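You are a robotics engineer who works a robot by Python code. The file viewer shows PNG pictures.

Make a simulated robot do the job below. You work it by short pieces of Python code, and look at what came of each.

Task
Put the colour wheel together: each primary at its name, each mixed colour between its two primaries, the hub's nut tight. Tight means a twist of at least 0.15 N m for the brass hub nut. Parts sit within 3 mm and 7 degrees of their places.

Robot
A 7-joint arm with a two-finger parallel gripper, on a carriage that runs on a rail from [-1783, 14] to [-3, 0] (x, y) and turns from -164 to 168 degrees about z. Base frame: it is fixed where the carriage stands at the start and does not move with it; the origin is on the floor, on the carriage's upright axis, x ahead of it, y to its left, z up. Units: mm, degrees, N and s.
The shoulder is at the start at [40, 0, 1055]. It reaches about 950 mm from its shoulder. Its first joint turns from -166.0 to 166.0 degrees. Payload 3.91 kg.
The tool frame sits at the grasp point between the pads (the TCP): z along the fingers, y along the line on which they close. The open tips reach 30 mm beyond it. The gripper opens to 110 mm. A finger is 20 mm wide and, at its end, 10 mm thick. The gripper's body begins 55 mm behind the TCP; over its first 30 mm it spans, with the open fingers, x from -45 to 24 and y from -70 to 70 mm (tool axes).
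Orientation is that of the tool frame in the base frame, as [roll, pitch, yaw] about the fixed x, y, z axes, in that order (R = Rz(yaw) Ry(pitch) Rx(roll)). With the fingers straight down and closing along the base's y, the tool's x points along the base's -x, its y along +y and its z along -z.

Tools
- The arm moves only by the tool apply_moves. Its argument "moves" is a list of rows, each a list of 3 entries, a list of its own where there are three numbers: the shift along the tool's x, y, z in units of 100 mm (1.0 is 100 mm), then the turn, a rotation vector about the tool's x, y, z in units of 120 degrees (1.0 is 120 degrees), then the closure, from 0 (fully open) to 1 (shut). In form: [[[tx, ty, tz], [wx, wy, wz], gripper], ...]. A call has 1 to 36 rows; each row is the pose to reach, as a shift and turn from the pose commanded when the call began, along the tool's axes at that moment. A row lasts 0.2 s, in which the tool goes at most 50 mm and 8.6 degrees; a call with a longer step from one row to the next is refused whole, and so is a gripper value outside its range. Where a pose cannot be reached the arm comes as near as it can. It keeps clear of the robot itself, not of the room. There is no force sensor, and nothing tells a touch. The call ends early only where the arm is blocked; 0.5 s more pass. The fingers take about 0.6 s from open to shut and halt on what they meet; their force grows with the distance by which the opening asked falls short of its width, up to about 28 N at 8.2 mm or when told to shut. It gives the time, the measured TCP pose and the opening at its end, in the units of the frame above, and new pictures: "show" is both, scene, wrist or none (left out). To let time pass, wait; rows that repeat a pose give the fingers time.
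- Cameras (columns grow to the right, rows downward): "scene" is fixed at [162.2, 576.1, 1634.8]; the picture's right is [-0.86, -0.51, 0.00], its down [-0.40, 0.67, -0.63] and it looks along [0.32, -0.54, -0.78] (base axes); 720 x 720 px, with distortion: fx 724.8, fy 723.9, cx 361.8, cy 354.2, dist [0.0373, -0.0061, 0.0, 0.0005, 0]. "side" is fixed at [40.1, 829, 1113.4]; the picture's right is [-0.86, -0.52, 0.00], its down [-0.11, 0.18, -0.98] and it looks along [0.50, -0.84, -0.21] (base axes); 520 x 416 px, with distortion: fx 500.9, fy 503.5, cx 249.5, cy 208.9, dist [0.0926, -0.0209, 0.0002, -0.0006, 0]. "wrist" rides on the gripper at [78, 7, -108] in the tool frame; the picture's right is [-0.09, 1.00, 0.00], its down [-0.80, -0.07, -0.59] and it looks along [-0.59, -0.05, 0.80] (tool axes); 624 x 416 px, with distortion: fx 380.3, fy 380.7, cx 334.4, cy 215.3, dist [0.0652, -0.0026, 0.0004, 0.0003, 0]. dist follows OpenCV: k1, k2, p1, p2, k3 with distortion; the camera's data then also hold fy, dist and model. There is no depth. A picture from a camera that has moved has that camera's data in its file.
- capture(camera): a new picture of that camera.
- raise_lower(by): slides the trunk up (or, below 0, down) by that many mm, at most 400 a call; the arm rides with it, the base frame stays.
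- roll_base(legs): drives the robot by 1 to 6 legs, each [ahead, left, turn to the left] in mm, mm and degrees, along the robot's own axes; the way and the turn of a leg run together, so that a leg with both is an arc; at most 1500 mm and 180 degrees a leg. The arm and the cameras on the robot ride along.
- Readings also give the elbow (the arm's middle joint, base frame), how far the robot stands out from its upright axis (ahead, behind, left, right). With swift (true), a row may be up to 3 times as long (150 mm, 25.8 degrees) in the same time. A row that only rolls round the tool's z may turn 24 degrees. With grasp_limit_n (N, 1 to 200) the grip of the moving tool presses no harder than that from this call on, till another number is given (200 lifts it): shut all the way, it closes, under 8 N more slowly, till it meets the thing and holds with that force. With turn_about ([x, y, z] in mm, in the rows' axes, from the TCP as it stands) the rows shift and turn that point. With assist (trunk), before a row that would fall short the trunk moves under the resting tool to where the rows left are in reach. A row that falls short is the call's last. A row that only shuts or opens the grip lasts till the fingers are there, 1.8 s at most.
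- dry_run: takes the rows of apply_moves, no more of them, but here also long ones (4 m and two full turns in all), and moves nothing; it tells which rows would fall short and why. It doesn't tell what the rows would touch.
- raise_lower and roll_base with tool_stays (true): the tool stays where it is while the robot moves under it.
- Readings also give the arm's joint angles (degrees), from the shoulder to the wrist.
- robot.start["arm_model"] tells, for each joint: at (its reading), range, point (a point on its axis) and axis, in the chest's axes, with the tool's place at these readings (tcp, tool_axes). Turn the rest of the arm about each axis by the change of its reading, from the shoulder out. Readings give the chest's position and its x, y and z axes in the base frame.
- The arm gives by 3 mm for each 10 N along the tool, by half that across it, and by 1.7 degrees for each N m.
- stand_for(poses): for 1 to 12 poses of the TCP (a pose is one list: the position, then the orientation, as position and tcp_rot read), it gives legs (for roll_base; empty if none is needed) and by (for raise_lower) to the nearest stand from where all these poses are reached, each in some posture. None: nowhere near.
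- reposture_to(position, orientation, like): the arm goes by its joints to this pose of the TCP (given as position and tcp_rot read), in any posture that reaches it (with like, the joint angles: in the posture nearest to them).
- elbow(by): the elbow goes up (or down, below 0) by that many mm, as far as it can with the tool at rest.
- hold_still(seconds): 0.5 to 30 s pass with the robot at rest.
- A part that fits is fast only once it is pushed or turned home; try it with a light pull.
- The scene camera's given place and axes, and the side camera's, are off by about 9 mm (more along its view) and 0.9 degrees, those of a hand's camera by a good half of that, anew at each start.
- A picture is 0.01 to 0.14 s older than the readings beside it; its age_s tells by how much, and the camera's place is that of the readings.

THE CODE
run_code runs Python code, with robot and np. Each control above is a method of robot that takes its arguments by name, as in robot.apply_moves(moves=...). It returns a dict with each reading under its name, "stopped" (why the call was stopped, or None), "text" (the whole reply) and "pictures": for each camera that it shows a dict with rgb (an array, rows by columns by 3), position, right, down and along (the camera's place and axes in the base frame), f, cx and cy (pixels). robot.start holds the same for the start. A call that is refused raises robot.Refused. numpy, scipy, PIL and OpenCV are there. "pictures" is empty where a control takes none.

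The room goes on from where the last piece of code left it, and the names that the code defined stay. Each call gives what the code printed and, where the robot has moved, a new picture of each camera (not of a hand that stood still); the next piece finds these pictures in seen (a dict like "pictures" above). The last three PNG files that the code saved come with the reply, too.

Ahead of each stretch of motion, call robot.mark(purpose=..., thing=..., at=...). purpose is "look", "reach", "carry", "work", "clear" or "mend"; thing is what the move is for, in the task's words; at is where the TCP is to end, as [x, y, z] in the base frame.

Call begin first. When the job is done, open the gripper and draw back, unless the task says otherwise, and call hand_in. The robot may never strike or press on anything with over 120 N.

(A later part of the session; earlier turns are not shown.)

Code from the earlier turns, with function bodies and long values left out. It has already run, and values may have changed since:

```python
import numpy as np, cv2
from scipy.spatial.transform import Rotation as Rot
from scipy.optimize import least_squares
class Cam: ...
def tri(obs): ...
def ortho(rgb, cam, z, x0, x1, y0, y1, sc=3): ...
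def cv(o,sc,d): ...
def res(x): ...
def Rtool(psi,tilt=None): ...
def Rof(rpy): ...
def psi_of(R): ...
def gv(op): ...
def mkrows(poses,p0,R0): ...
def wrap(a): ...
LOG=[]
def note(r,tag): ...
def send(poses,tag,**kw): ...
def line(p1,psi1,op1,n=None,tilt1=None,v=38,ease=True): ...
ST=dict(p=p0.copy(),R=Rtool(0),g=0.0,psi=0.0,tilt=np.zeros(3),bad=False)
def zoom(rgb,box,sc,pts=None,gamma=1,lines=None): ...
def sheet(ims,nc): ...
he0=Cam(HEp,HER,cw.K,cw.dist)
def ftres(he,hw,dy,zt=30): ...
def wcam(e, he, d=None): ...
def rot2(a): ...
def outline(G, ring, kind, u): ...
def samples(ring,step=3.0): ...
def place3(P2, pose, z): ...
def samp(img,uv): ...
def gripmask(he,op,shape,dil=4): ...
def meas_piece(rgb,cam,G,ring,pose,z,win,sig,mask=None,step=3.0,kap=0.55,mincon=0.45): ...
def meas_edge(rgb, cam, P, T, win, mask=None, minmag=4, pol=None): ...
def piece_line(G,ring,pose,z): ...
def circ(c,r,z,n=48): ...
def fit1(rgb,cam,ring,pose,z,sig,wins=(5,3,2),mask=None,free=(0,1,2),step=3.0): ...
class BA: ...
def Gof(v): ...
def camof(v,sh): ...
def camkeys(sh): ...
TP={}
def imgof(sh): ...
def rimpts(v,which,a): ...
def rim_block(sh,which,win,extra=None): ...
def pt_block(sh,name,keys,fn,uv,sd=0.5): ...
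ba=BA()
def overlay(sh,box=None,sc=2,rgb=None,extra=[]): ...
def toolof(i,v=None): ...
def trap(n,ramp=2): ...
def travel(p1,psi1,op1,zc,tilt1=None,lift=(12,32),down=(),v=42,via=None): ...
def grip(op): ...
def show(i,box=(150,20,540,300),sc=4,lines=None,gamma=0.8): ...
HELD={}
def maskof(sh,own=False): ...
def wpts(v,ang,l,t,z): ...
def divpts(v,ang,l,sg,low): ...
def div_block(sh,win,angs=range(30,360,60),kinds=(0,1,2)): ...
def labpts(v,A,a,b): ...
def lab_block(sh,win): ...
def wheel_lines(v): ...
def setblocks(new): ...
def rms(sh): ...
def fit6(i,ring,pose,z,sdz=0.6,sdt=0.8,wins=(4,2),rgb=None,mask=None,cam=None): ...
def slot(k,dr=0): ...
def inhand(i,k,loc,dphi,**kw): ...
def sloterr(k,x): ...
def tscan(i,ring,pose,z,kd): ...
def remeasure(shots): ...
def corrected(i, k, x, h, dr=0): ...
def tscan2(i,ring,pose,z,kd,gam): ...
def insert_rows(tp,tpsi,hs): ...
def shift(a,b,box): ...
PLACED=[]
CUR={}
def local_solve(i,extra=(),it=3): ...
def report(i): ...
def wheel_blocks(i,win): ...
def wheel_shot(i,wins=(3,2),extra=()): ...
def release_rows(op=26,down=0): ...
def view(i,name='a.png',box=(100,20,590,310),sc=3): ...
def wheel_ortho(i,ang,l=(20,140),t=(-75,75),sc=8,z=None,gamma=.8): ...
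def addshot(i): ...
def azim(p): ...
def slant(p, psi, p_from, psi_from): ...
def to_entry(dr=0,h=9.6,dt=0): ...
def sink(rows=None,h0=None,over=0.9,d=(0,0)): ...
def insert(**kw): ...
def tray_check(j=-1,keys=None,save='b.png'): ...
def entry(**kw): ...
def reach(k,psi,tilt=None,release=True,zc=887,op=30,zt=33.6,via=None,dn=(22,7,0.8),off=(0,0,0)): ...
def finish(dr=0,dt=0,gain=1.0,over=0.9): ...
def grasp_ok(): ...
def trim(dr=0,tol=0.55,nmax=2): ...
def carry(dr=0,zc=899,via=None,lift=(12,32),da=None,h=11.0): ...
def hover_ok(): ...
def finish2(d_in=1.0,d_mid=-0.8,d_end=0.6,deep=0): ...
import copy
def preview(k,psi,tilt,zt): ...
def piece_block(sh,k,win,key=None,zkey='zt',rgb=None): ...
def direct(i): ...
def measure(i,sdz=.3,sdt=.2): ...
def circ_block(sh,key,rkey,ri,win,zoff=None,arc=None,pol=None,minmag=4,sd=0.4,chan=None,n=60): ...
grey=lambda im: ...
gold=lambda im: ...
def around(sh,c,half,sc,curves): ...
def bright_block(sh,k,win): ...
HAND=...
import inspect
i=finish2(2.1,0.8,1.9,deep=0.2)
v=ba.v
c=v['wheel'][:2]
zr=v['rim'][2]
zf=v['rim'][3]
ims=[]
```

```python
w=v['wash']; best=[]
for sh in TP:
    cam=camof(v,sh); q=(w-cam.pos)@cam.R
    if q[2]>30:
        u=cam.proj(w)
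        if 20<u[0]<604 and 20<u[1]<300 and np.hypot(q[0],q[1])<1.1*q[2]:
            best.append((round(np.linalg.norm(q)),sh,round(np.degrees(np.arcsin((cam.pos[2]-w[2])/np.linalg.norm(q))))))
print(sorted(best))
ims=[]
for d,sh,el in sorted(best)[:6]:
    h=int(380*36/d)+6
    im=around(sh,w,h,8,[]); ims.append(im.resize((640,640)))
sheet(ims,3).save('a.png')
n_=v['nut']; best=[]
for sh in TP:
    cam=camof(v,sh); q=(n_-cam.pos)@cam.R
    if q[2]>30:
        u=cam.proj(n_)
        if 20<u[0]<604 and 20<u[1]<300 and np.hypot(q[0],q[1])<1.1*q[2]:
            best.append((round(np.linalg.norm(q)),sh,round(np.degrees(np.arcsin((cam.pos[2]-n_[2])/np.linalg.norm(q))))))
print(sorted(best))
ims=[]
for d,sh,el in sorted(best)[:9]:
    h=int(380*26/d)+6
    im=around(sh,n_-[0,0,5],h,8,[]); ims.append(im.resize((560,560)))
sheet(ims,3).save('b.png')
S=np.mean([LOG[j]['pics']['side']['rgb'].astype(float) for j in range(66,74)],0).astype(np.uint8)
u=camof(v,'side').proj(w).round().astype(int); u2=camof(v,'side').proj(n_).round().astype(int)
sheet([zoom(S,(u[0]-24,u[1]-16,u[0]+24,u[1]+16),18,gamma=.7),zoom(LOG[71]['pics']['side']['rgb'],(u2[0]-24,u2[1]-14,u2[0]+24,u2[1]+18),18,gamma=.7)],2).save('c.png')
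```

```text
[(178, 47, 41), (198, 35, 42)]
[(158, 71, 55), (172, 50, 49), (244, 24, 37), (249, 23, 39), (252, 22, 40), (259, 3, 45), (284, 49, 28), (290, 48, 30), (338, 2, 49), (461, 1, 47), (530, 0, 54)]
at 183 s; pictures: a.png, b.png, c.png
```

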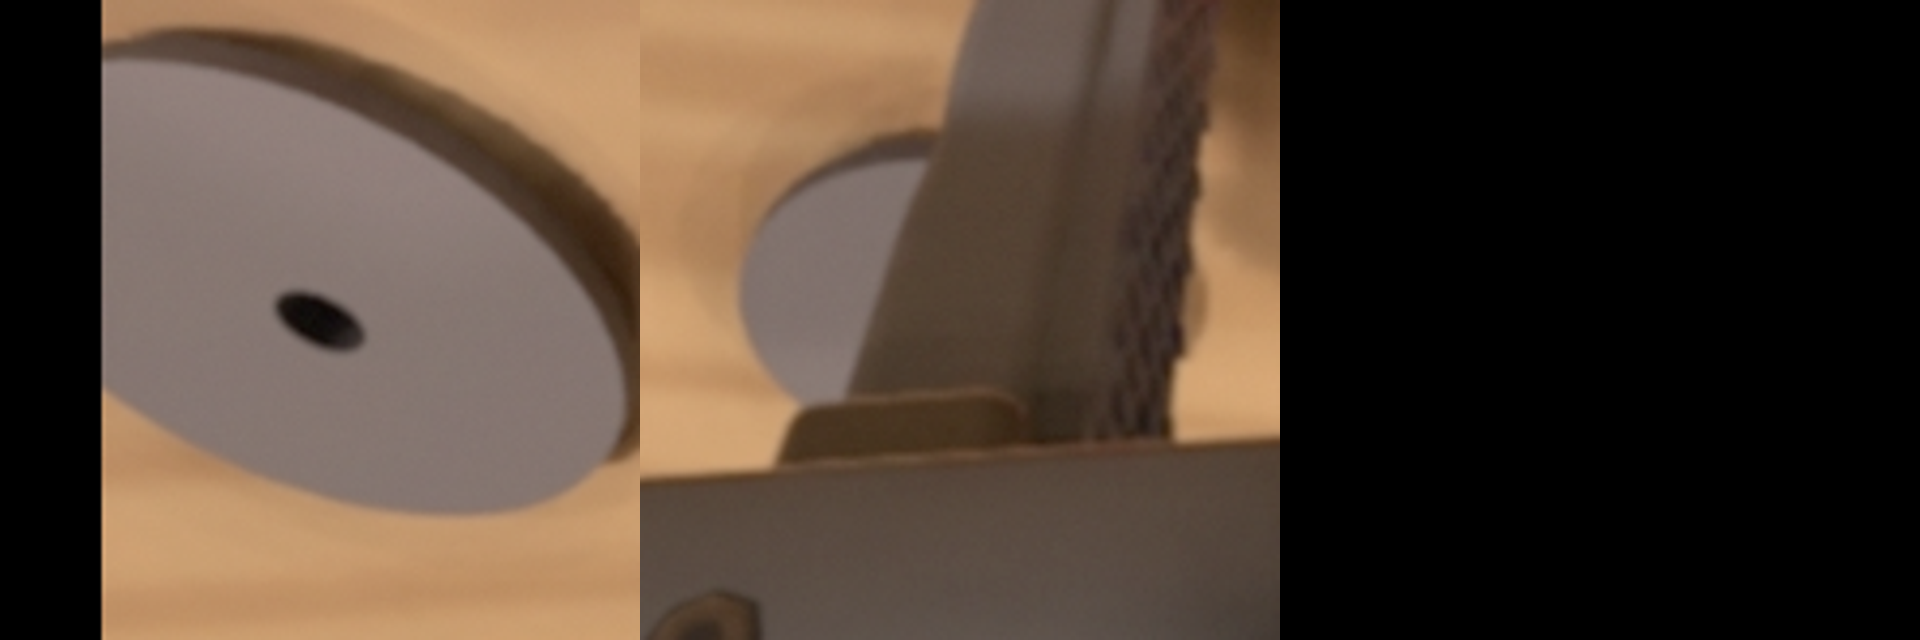

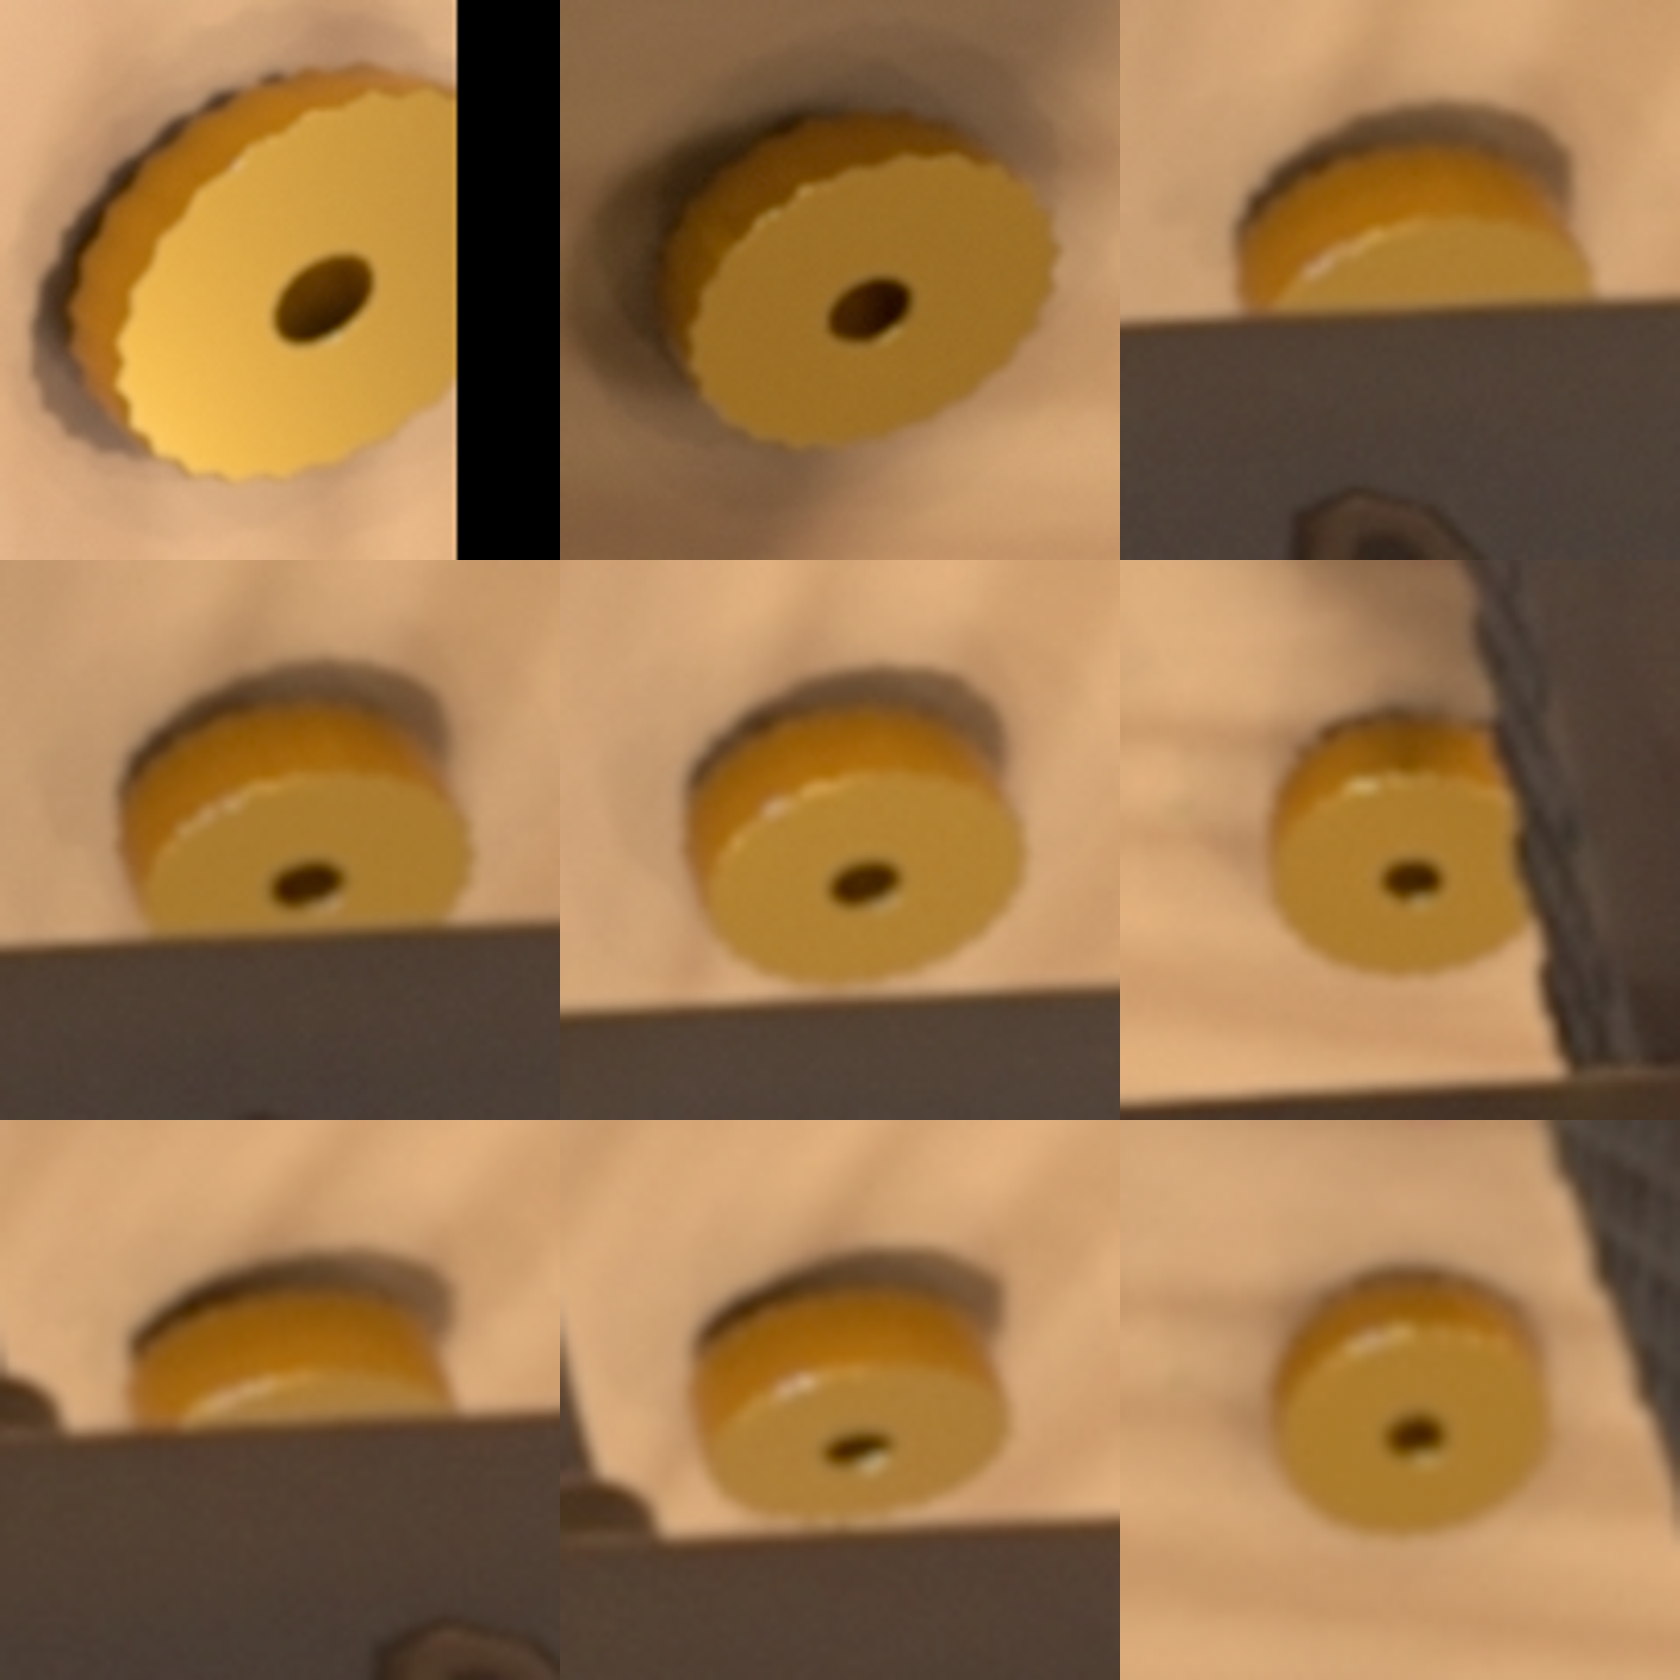

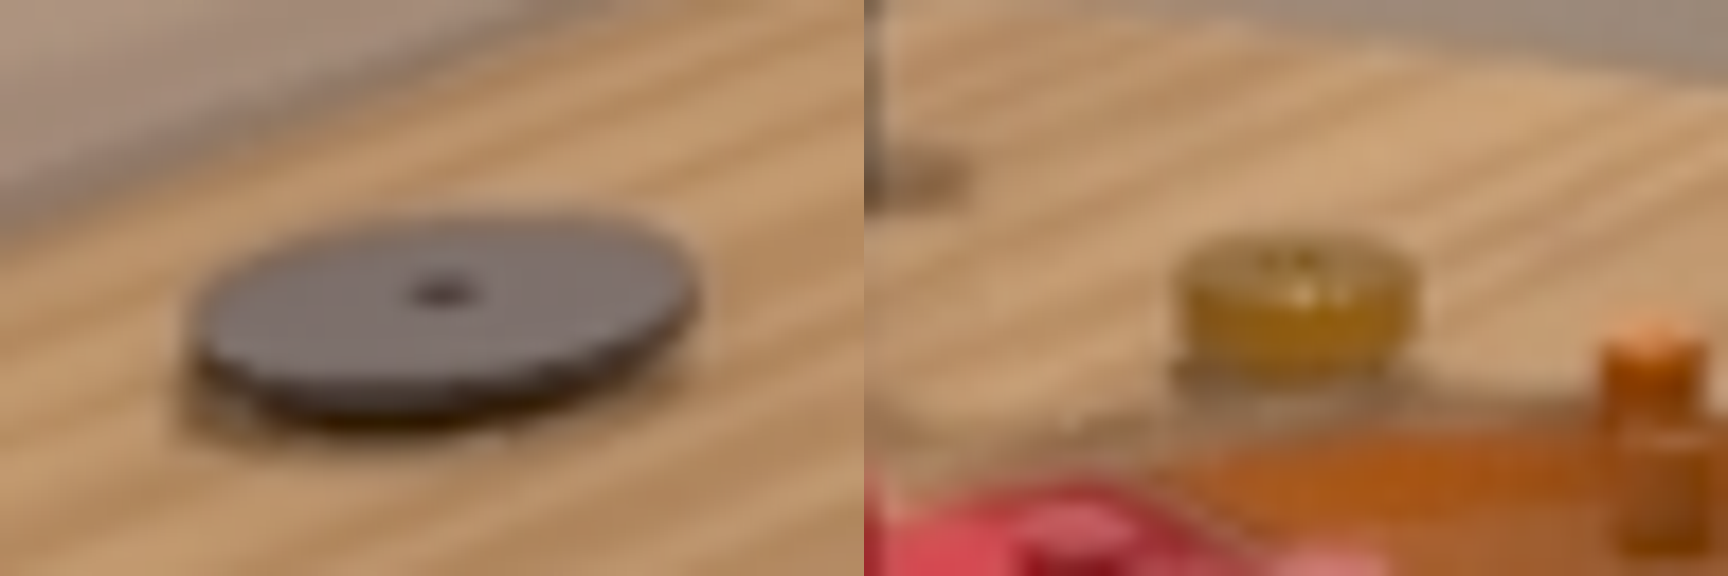

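```python
print(sorted([(round(e['p'][0]),round(e['p'][1]),e['tag']) for e in LOG])[-5:])
def swdist(p,R):
    Q=p+HAND@R.T; lo=np.array([739,197,1105.]); hi=np.array([760,282,1185.])
    ball=p+R@[0,0,-215]; db=np.linalg.norm(np.maximum(0,np.maximum(lo-ball,ball-hi)))-52
    return min(db,np.linalg.norm(np.maximum(0,np.maximum(lo-Q,Q-hi)),axis=1).min())
sv=copy.deepcopy(ST)
tgt=np.r_[v['wash'][:2],v['wash'][2]+30-4.3]
ps=grip(25)+travel(tgt,-0.4,68,887,None,lift=(12,26),down=(15,5,0.8))
ST.update(sv)
ps2=[]
for p,R,g in ps:
    p=p.copy(); d=np.linalg.norm(p[:2]-tgt[:2])
    p[2]=min(p[2],tgt[2]+15+45*(1-np.exp(-d/70))) if d>1e-6 and d<170 else p[2]
    ps2.append((p,R,g))
for p,R,g in ps2: print(p.round(1),round(psi_of(R),1),round(110*(1-g)),'r from wheel',round(np.linalg.norm(p[:2]-c)),'max x',round((p+HAND@R.T)[:,0].max()),'switch',round(swdist(p,R)))
print(robot.dry_run(moves=mkrows(ps2,ST['p'],ST['R']))['text'])
```

```text
[(616, 228, 'grasp Ro'), (639, -217, 'grasp Go'), (644, -107, 'grasp Oi'), (687, -15, 'grasp Pi'), (702, 292, 'grasp Om')]
[433.6  35.2 858.8] -65.8 25 r from wheel 42 max x 508 switch 295
[433.6  35.2 870.8] -65.8 25 r from wheel 42 max x 508 switch 294
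[444.1  41.6 884.8] -63.1 27 r from wheel 43 max x 518 switch 281
[465.   54.4 886.3] -57.6 30 r from wheel 55 max x 538 switch 257
[496.3  73.6 886.8] -49.5 36 r from wheel 84 max x 566 switch 220
[527.6  92.8 886.9] -41.3 41 r from wheel 117 max x 593 switch 184
[559.  112.  886.9] -33.1 46 r from wheel 152 max x 619 switch 147
[590.3 131.2 883.2] -24.9 52 r from wheel 187 max x 643 switch 111
[621.6 150.4 876.7] -16.8 57 r from wheel 223 max x 671 switch 75
[653.  169.6 865.9] -8.6 63 r from wheel 260 max x 701 switch 41
[673.9 182.4 854.7] -3.1 66 r from wheel 284 max x 722 switch 20
[684.3 188.8 847.5] -0.4 68 r from wheel 296 max x 732 switch 8
[684.3 188.8 837.5] -0.4 68 r from wheel 296 max x 732 switch 15
[684.3 188.8 833.3] -0.4 68 r from wheel 296 max x 732 switch 18
[684.3 188.8 832.5] -0.4 68 r from wheel 296 max x 732 switch 19
every row is in reach
at 183 s; pictures: scene, wrist, side
```

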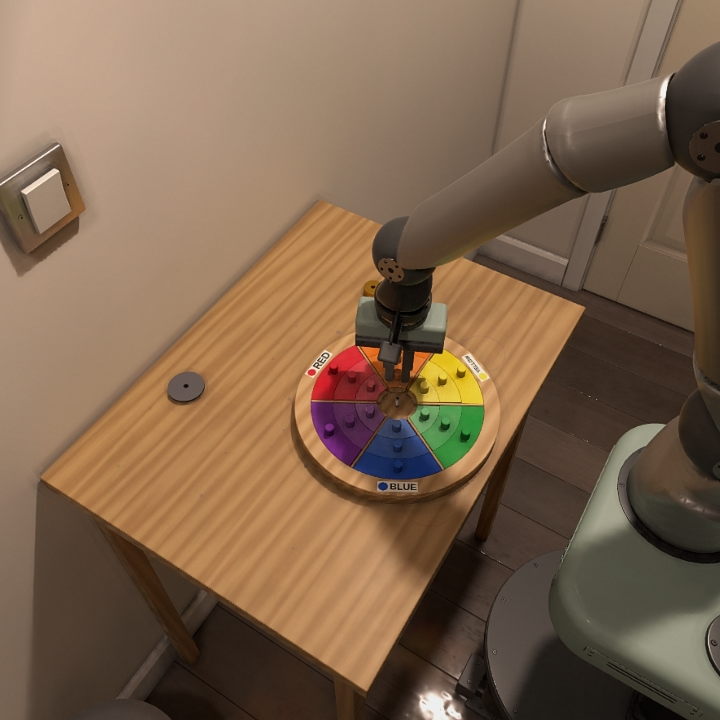

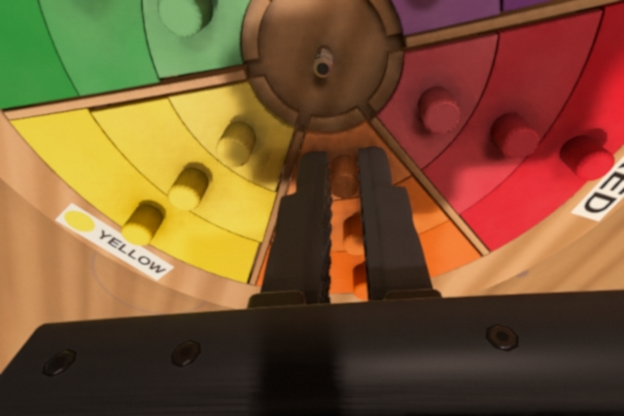

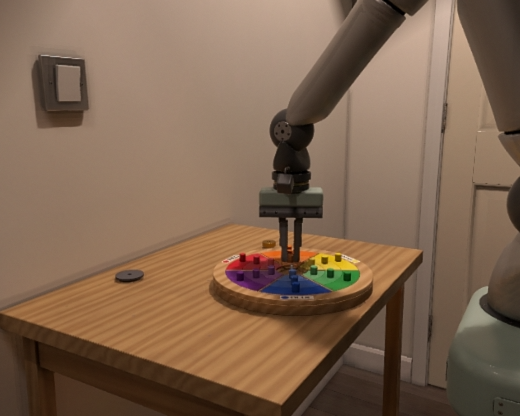

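```python
robot.mark(purpose='clear',thing=CUR['name'],at=list(map(float,ps2[0][0])))
r=robot.apply_moves(moves=mkrows(ps2[:1],ST['p'],ST['R'])); PLACED.append(CUR['k'])
robot.mark(purpose='reach',thing='hub washer',at=list(map(float,tgt)))
send(ps2[1:],'grasp washer'); ST['psi']=-0.4; ST['tilt']=np.zeros(3)
i=len(LOG)-1; addshot(i)
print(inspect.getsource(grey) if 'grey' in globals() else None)
w=v['wash']; around(i,w,110,6,[circ(w,v['washg'][0],w[2]),circ(w,v['washg'][1],w[2]),circ(w,v['washg'][0],w[2]-4)]).save('a.png'); tray_check()
```

```text
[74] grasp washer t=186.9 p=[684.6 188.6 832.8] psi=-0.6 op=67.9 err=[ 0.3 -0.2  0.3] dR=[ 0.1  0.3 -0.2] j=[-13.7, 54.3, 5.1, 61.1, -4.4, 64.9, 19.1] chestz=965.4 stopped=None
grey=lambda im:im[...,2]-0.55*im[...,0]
at 187 s; pictures: scene, wrist, side, a.png, b.png
```

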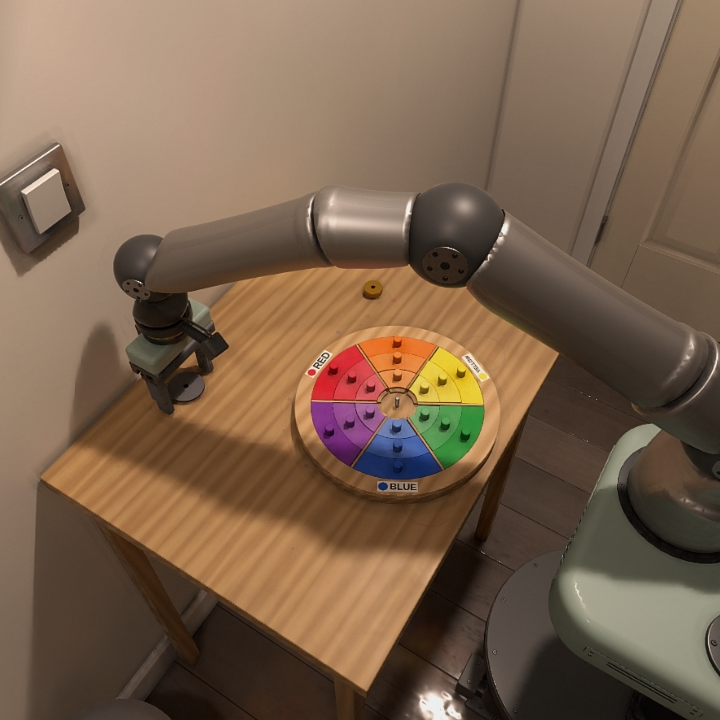

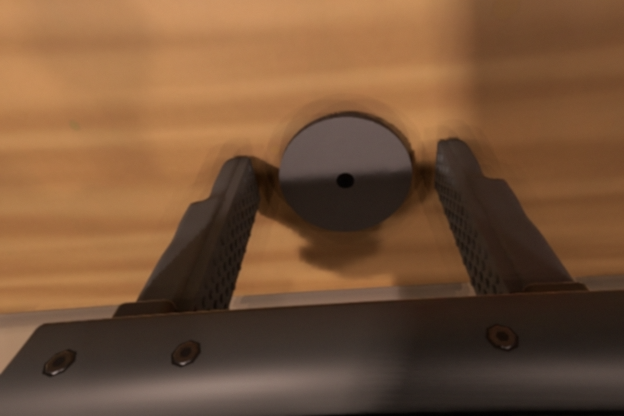

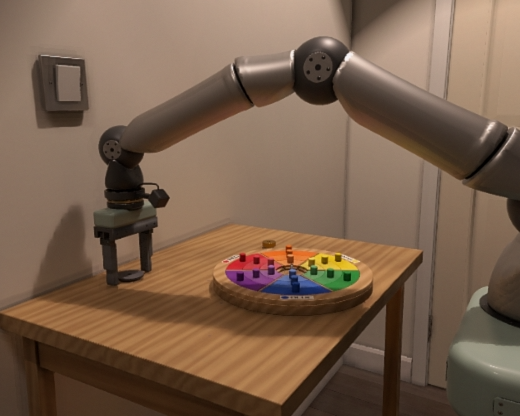

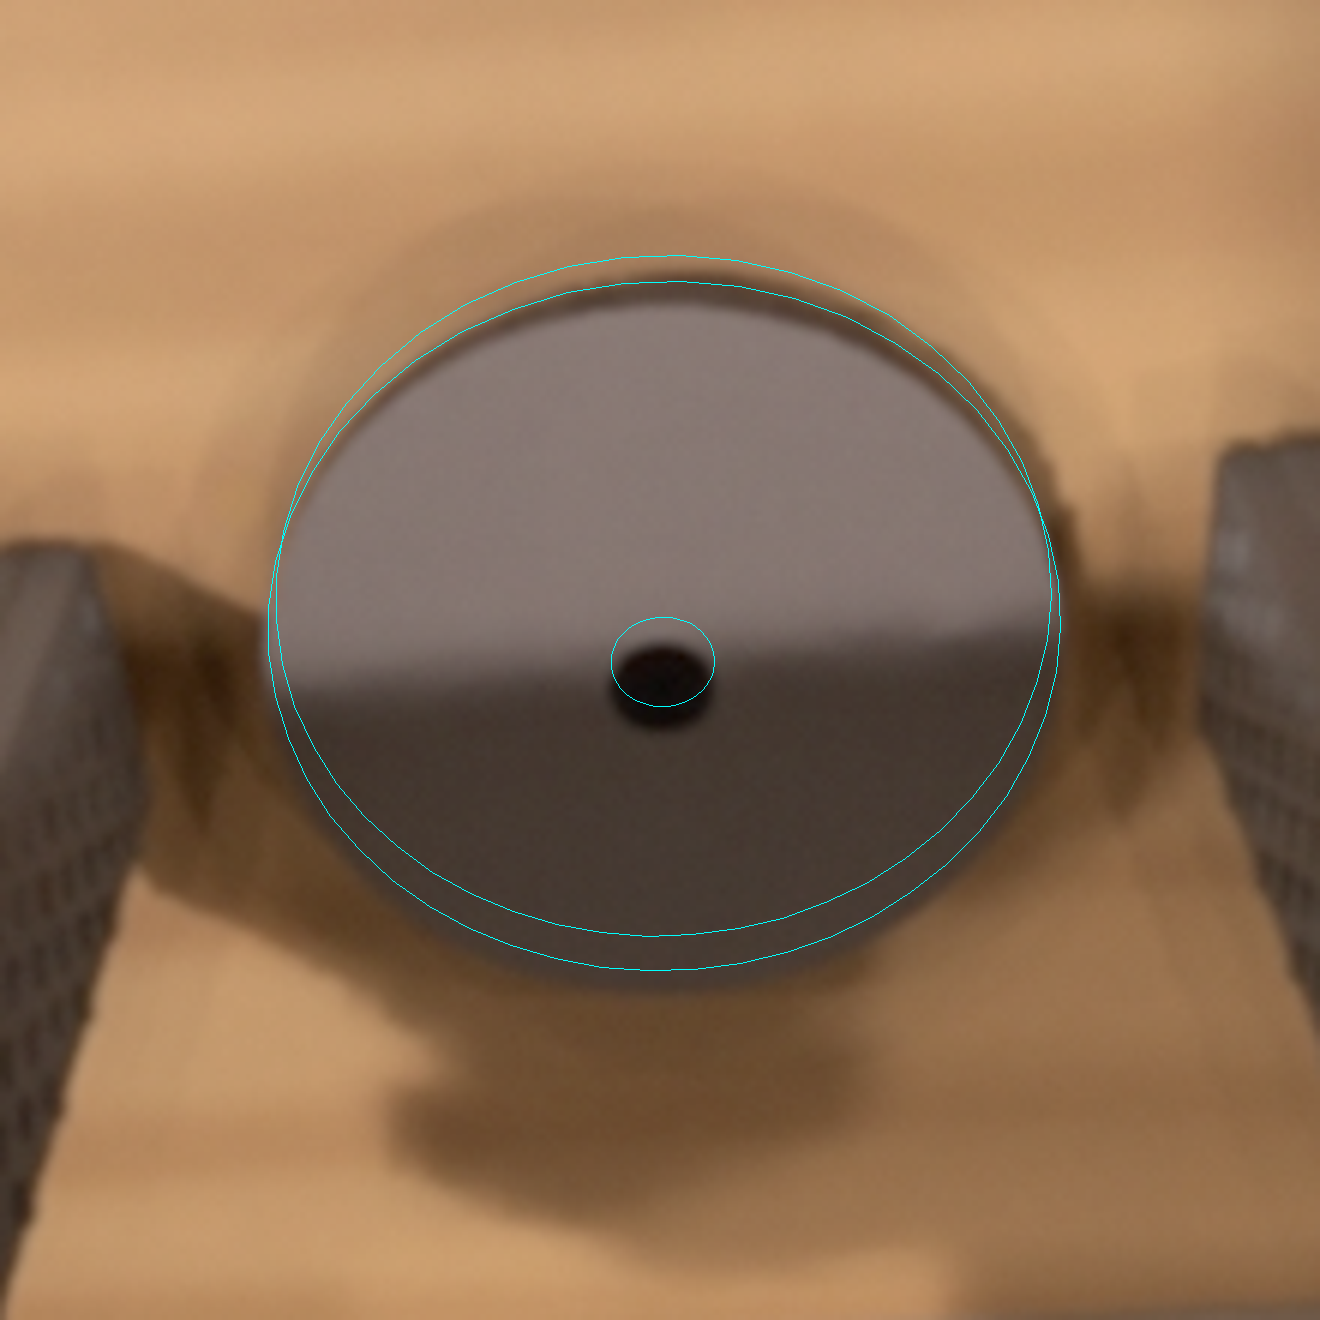

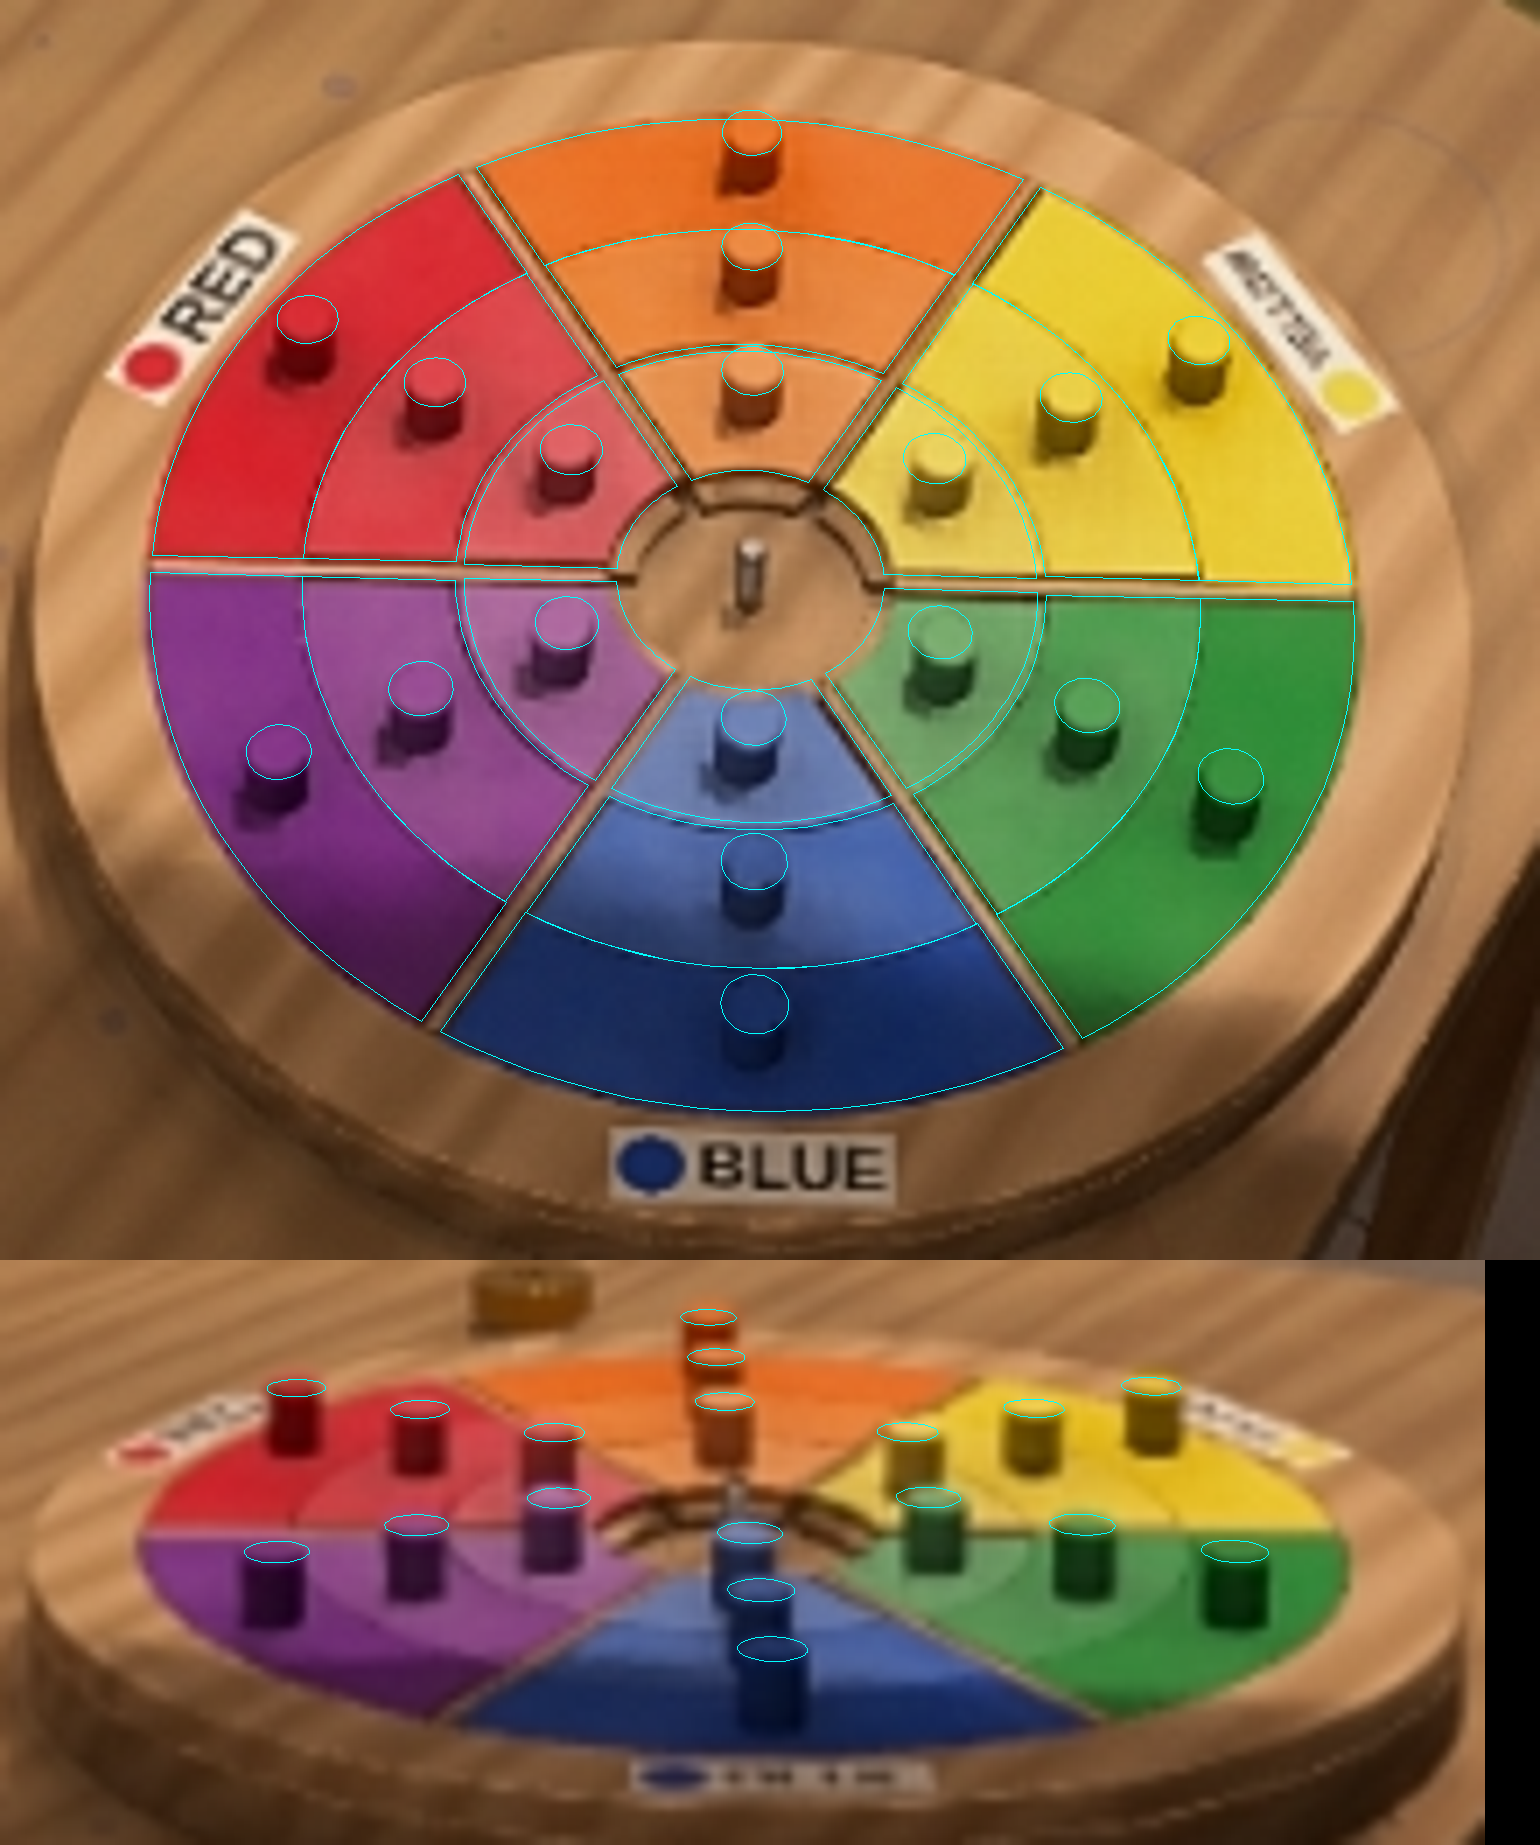

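```python
print([(b[0],len(b[2](v)),round(float(np.sqrt(np.mean(b[2](v)**2))),1)) for b in ba.blocks if 'wash' in b[1]])
for win in (6,3,2):
    setblocks([circ_block(i,'wash','washg',0,win,chan=grey,pol=-1,minmag=1.5),circ_block(i,'wash','washg',1,win,pol=1,minmag=3,n=24)])
    local_solve(i,('wash','washg'))
report(i); print(v['wash'].round(2),v['washg'].round(2),ba.sd['wash'].round(2),ba.sd['washg'].round(2))
p,R=toolof(i); print('washer in tool',(R.T@(v['wash']-p)).round(2))
print([(b[0],len(b[2](v)),round(float(np.sqrt(np.mean(b[2](v)**2))),1)) for b in ba.blocks if 'wash' in b[1]])
w=v['wash']; cam=camof(v,i)
tips=[np.array([p+R@[x,sg*y,30] for x,y in ((-10,34),(10,34),(10,44),(-10,44),(-10,34))]) for sg in(-1,1)]
around(i,w,135,6,[circ(w,v['washg'][0],w[2]),circ(w,v['washg'][1],w[2]),circ(w,v['washg'][0],w[2]-4)]+tips).crop((0,300,1620,1320)).save('a.png')
sc_=camof(v,'side'); u=sc_.proj(w).round().astype(int)
zoom(LOG[i]['pics']['side']['rgb'],(u[0]-40,u[1]-25,u[0]+40,u[1]+20),18,lines=[sc_.proj(P) for P in tips+[circ(w,v['washg'][0],w[2])]],gamma=.7).save('b.png')
```

```text
[(('pt', 'scene', 'wash'), 2, 0.8), (('pt', 'side', 'wash'), 2, 0.5), (('circ', 'scene', 'wash', 0, None, None), 60, 1.4), (('circ', 'side', 'wash', 0, None, None), 60, 2.0), (('circ', 35, 'wash', 0, None, None), 17, 0.8), (('circ', 47, 'wash', 0, None, None), 42, 0.8), (('circ', 47, 'wash', 1, None, None), 20, 0.7)]
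[("c('wash', 0, None, None)", 60, 0.8), ("c('wash', 1, None, None)", 24, 0.5)]
tool - commanded [-0.21 -0.37 -1.8 ] [ 0.14  0.21 -0.11]
[684.27 188.82 806.86] [25.31  3.3   6.5 ] [0.14 0.13 0.17] [0.05 0.05 3.  ]
washer in tool [-0.25  0.35 23.81]
[(('pt', 'scene', 'wash'), 2, 0.8), (('pt', 'side', 'wash'), 2, 0.5), (('circ', 'scene', 'wash', 0, None, None), 60, 1.4), (('circ', 'side', 'wash', 0, None, None), 60, 2.0), (('circ', 35, 'wash', 0, None, None), 17, 0.7), (('circ', 47, 'wash', 0, None, None), 42, 0.8), (('circ', 47, 'wash', 1, None, None), 20, 0.6), (('circ', 74, 'wash', 0, None, None), 60, 0.8), (('circ', 74, 'wash', 1, None, None), 24, 0.5)]
at 187 s; pictures: a.png, b.png
```

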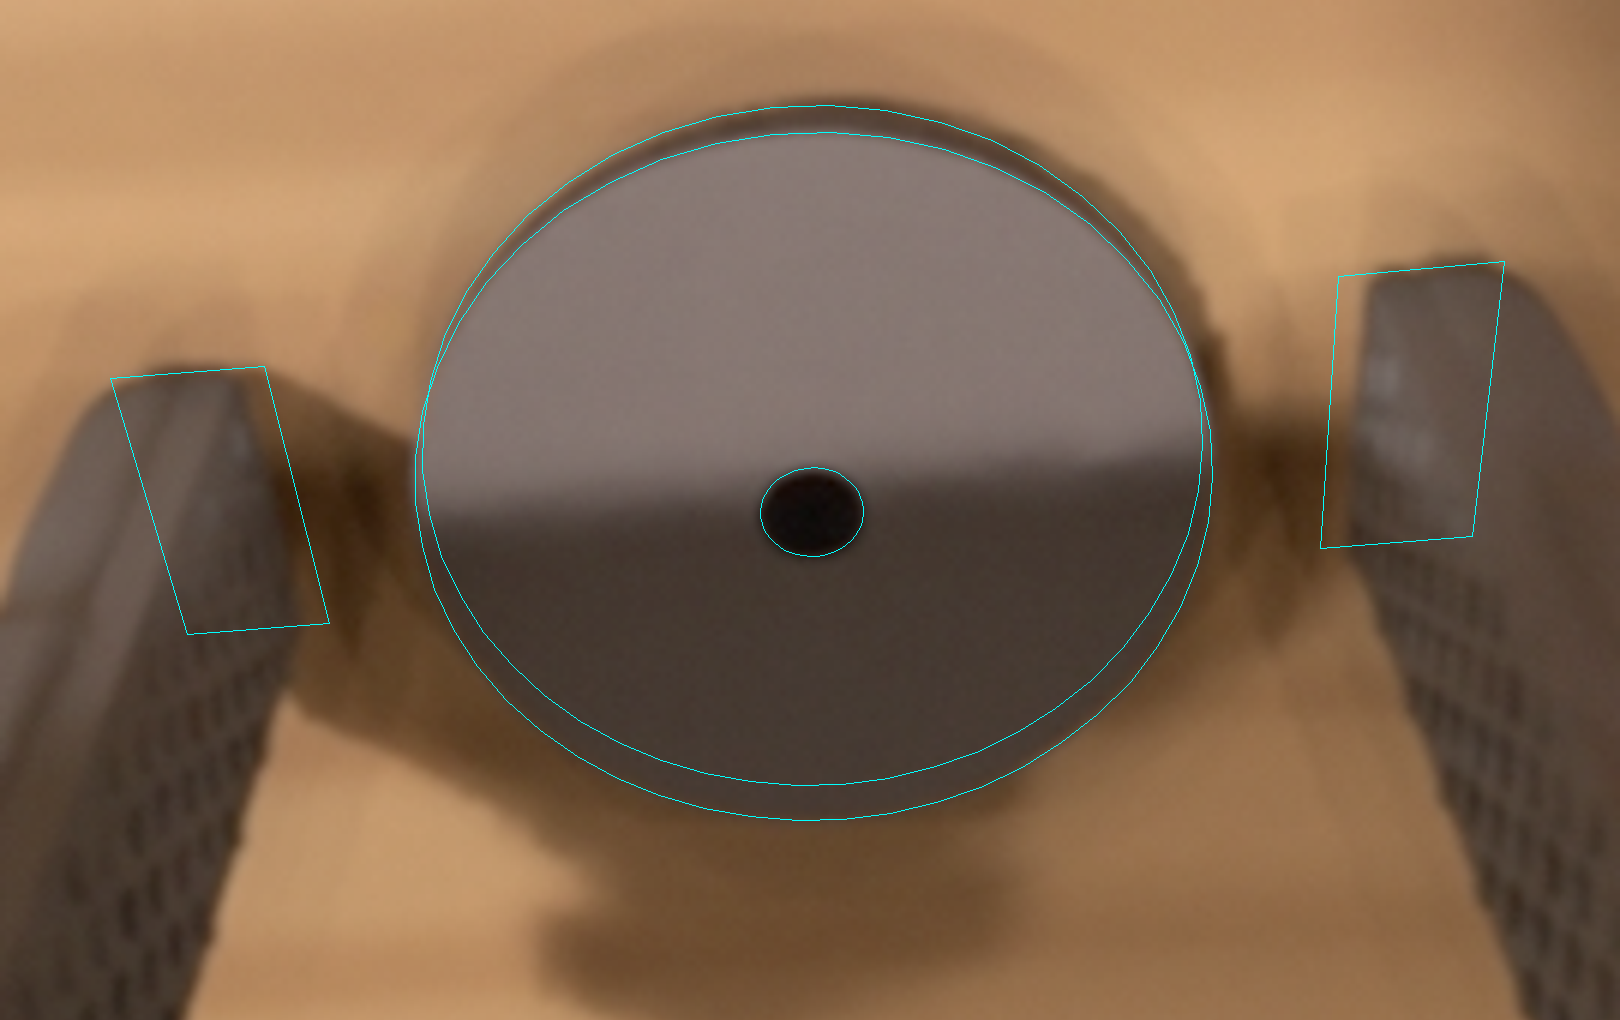

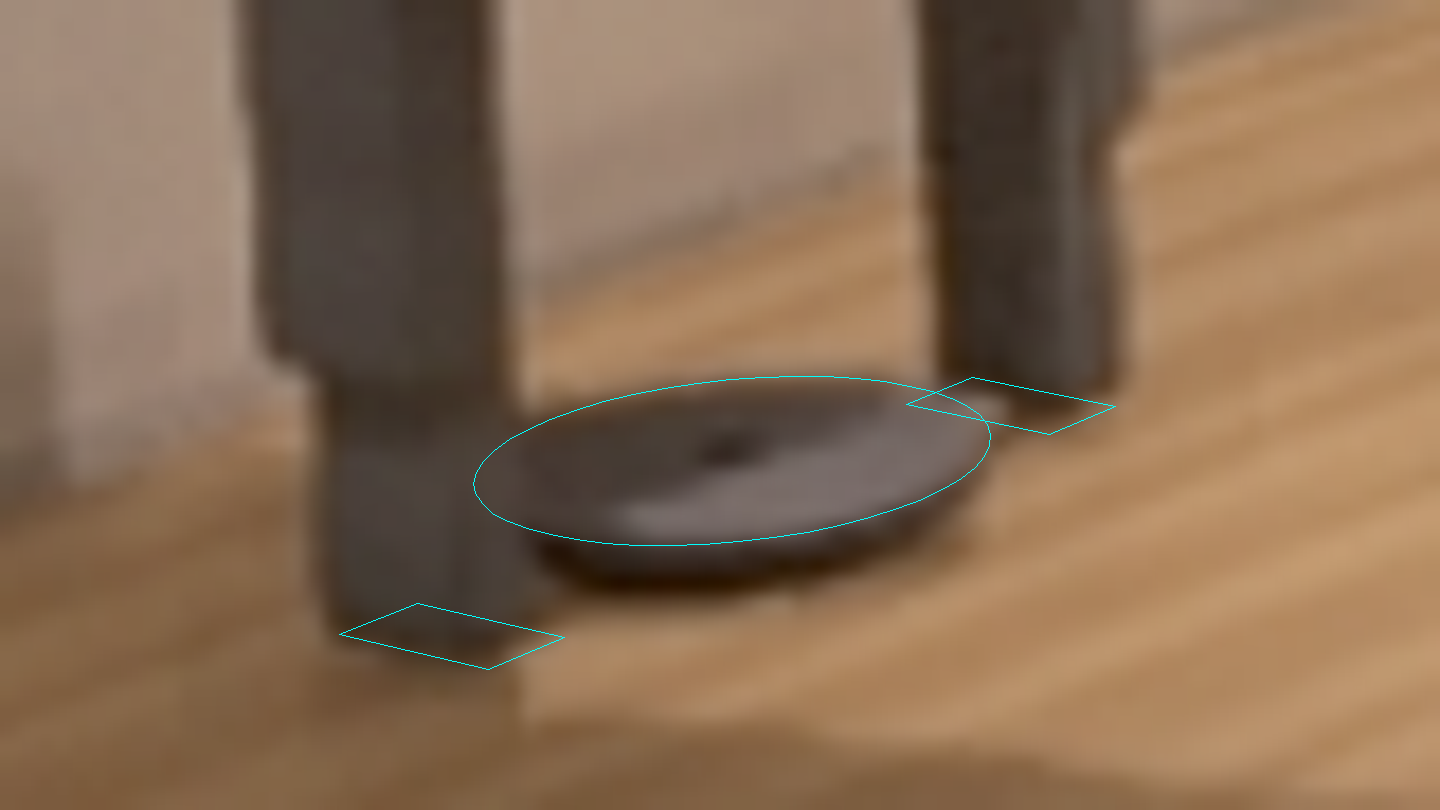

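```python
c=v['wheel'][:2].copy(); zs=v['zstud'][0]
p0=ST['p'].copy(); ps=[(p0+[0,0,0.9],ST['R'],gv(58)),(p0+[0,0,0.9],ST['R'],1.0)]
ST['p']=p0+[0,0,0.9]; ST['g']=1.0
loc=np.array([-0.25,0,24.7]); R=Rtool(-0.4)
ent=np.r_[c,zs+8+3.3]-R@loc+[-0.3,0.4,0.7]
tr=travel(ent,-0.4,0,892,None,lift=(8,17),down=(17,8,3,0.4)); ST['p']=p0
for p,R_,g in tr:
    d=np.linalg.norm(p[:2]-p0[:2])
    if 15<d<150: p[2]=min(p[2],p0[2]+16+50*(1-np.exp(-d/70)))
ps+=tr
for p,R_,g in ps: print(p.round(1),'r',round(np.linalg.norm(p[:2]-c)),'switch',round(swdist(p,R_)))
d=robot.dry_run(moves=mkrows(ps,ST['p'],ST['R']))['text']; assert 'every row' in d
robot.mark(purpose='carry',thing='hub washer',at=list(map(float,np.r_[ent[:2],855.8])))
send(ps,'washer over stud'); i=len(LOG)-1; addshot(i)
CUR.clear(); CUR.update(k='wash',name='hub washer',loc=loc)
def disc_in_hand(i,loc,r0,r1,chan=None,pol=-1,sdz=0.4,sdt=0.7,wins=(5,3,2),hole=True,mm=3):
    he=he0.pert(ba.v['he']); im=imgof(i); mask=gripmask(he,LOG[i]['op'],(416,624),dil=2)
    x=np.r_[loc,0,0]; x0=x.copy()
    def pts(x,r,a): return np.c_[r*np.cos(a),r*np.sin(a),0*a]@Rot.from_rotvec(np.radians([x[3],x[4],0])).as_matrix().T+x[:3]
    for win in wins:
        M=[]
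        for r,n,ch,pl,mk in ((r0,72,chan,pol,mask),(r1,24,None,1,None))[:2 if hole else 1]:
            a=np.linspace(0,2*np.pi,n,endpoint=False); P=pts(x,r,a); T=(pts(x,r,a+1e-3)-P)/(r*1e-3); uv=he.proj(P); t=he.proj(P+.1*T)-uv
            sg=None if pl is None else pl*np.sign(np.sum(np.c_[t[:,1],-t[:,0]]*(he.proj(pts(x,r+.1,a))-uv),1))
            I=im if ch is None else np.repeat(ch(im.astype(np.float32))[...,None],3,2)
            m=meas_edge(I,he,P,T,win,mk,minmag=mm,pol=sg); M.append((r,a[m[:,0].astype(int)],m))
        f=lambda x:np.concatenate([0.5*np.sum((he.proj(pts(x,r,a))-m[:,1:3])*m[:,3:5],1)/0.4 for r,a,m in M if len(m)]+[[(x[2]-x0[2])/sdz],x[3:]/sdt])
        o=least_squares(f,x,loss='soft_l1',f_scale=0.7); x=o.x
    a=np.linspace(0,2*np.pi,61)
    return x,[len(m[2]) for m in M],float(np.median(np.abs(o.fun[:-3]))*0.8),[he.proj(pts(x,r,a)) for r in (r0,r1)]
p,R=toolof(i); q=p+R@loc; HELD[i]=[circ(q,25.3,q[2])]
wheel_shot(i,(6,4,2.5,2)); report(i)
x,n,sd,L=disc_in_hand(i,loc,25.31,3.3,chan=grey)
p,R=toolof(i); q=p+R@x[:3]; print('in hand',x.round(2),n,round(sd,2),'| off stud',(q-np.r_[c,zs+8]).round(2))
view(i,'a.png'); show(i,(230,70,460,270),6,lines=L).save('b.png')
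```

```text
[684.3 188.8 833.4] r 296 switch 18
[684.3 188.8 833.4] r 296 switch 18
[684.3 188.8 841.4] r 296 switch 11
[673.  183.9 850.4] r 284 switch 20
[650.3 174.2 869. ] r 259 switch 42
[616.2 159.6 881.1] r 222 switch 77
[582.2 145.  888.2] r 185 switch 113
[548.2 130.4 891.7] r 148 switch 150
[514.2 115.8 891.9] r 111 switch 187
[480.1 101.2 891.9] r 74 switch 224
[446.1  86.6 891.7] r 37 switch 261
[423.4  76.8 891.1] r 12 switch 286
[412.1  72.  889.1] r 1 switch 298
[412.1  72.  880.1] r 1 switch 298
[412.1  72.  875.1] r 1 switch 298
[412.1  72.  872.5] r 1 switch 298
[412.1  72.  872.1] r 1 switch 298
[75] washer over stud t=190.8 p=[412.   71.9 873.3] psi=-0.6 op=48.1 err=[-0.1 -0.1  1.2] dR=[ 0.1  0.4 -0.2] j=[-6.3, 12.6, 5.1, 127.4, -1.5, 40.3, 12.9] chestz=965.4 stopped=None
[("r('in',)", 33, 1.9), ("r('out',)", 26, 0.8), ('d()', 206, 1.1), ('l()', 11, 0.5)]
tool - commanded [ 0.19  0.22 -0.26] [ 0.12  0.26 -0.02]
in hand [-0.46  0.13 24.34 -1.55  0.09] [45, 21] 0.39 | off stud [-0.01  0.79  4.1 ]
at 191 s; pictures: scene, wrist, side, a.png, b.png
```

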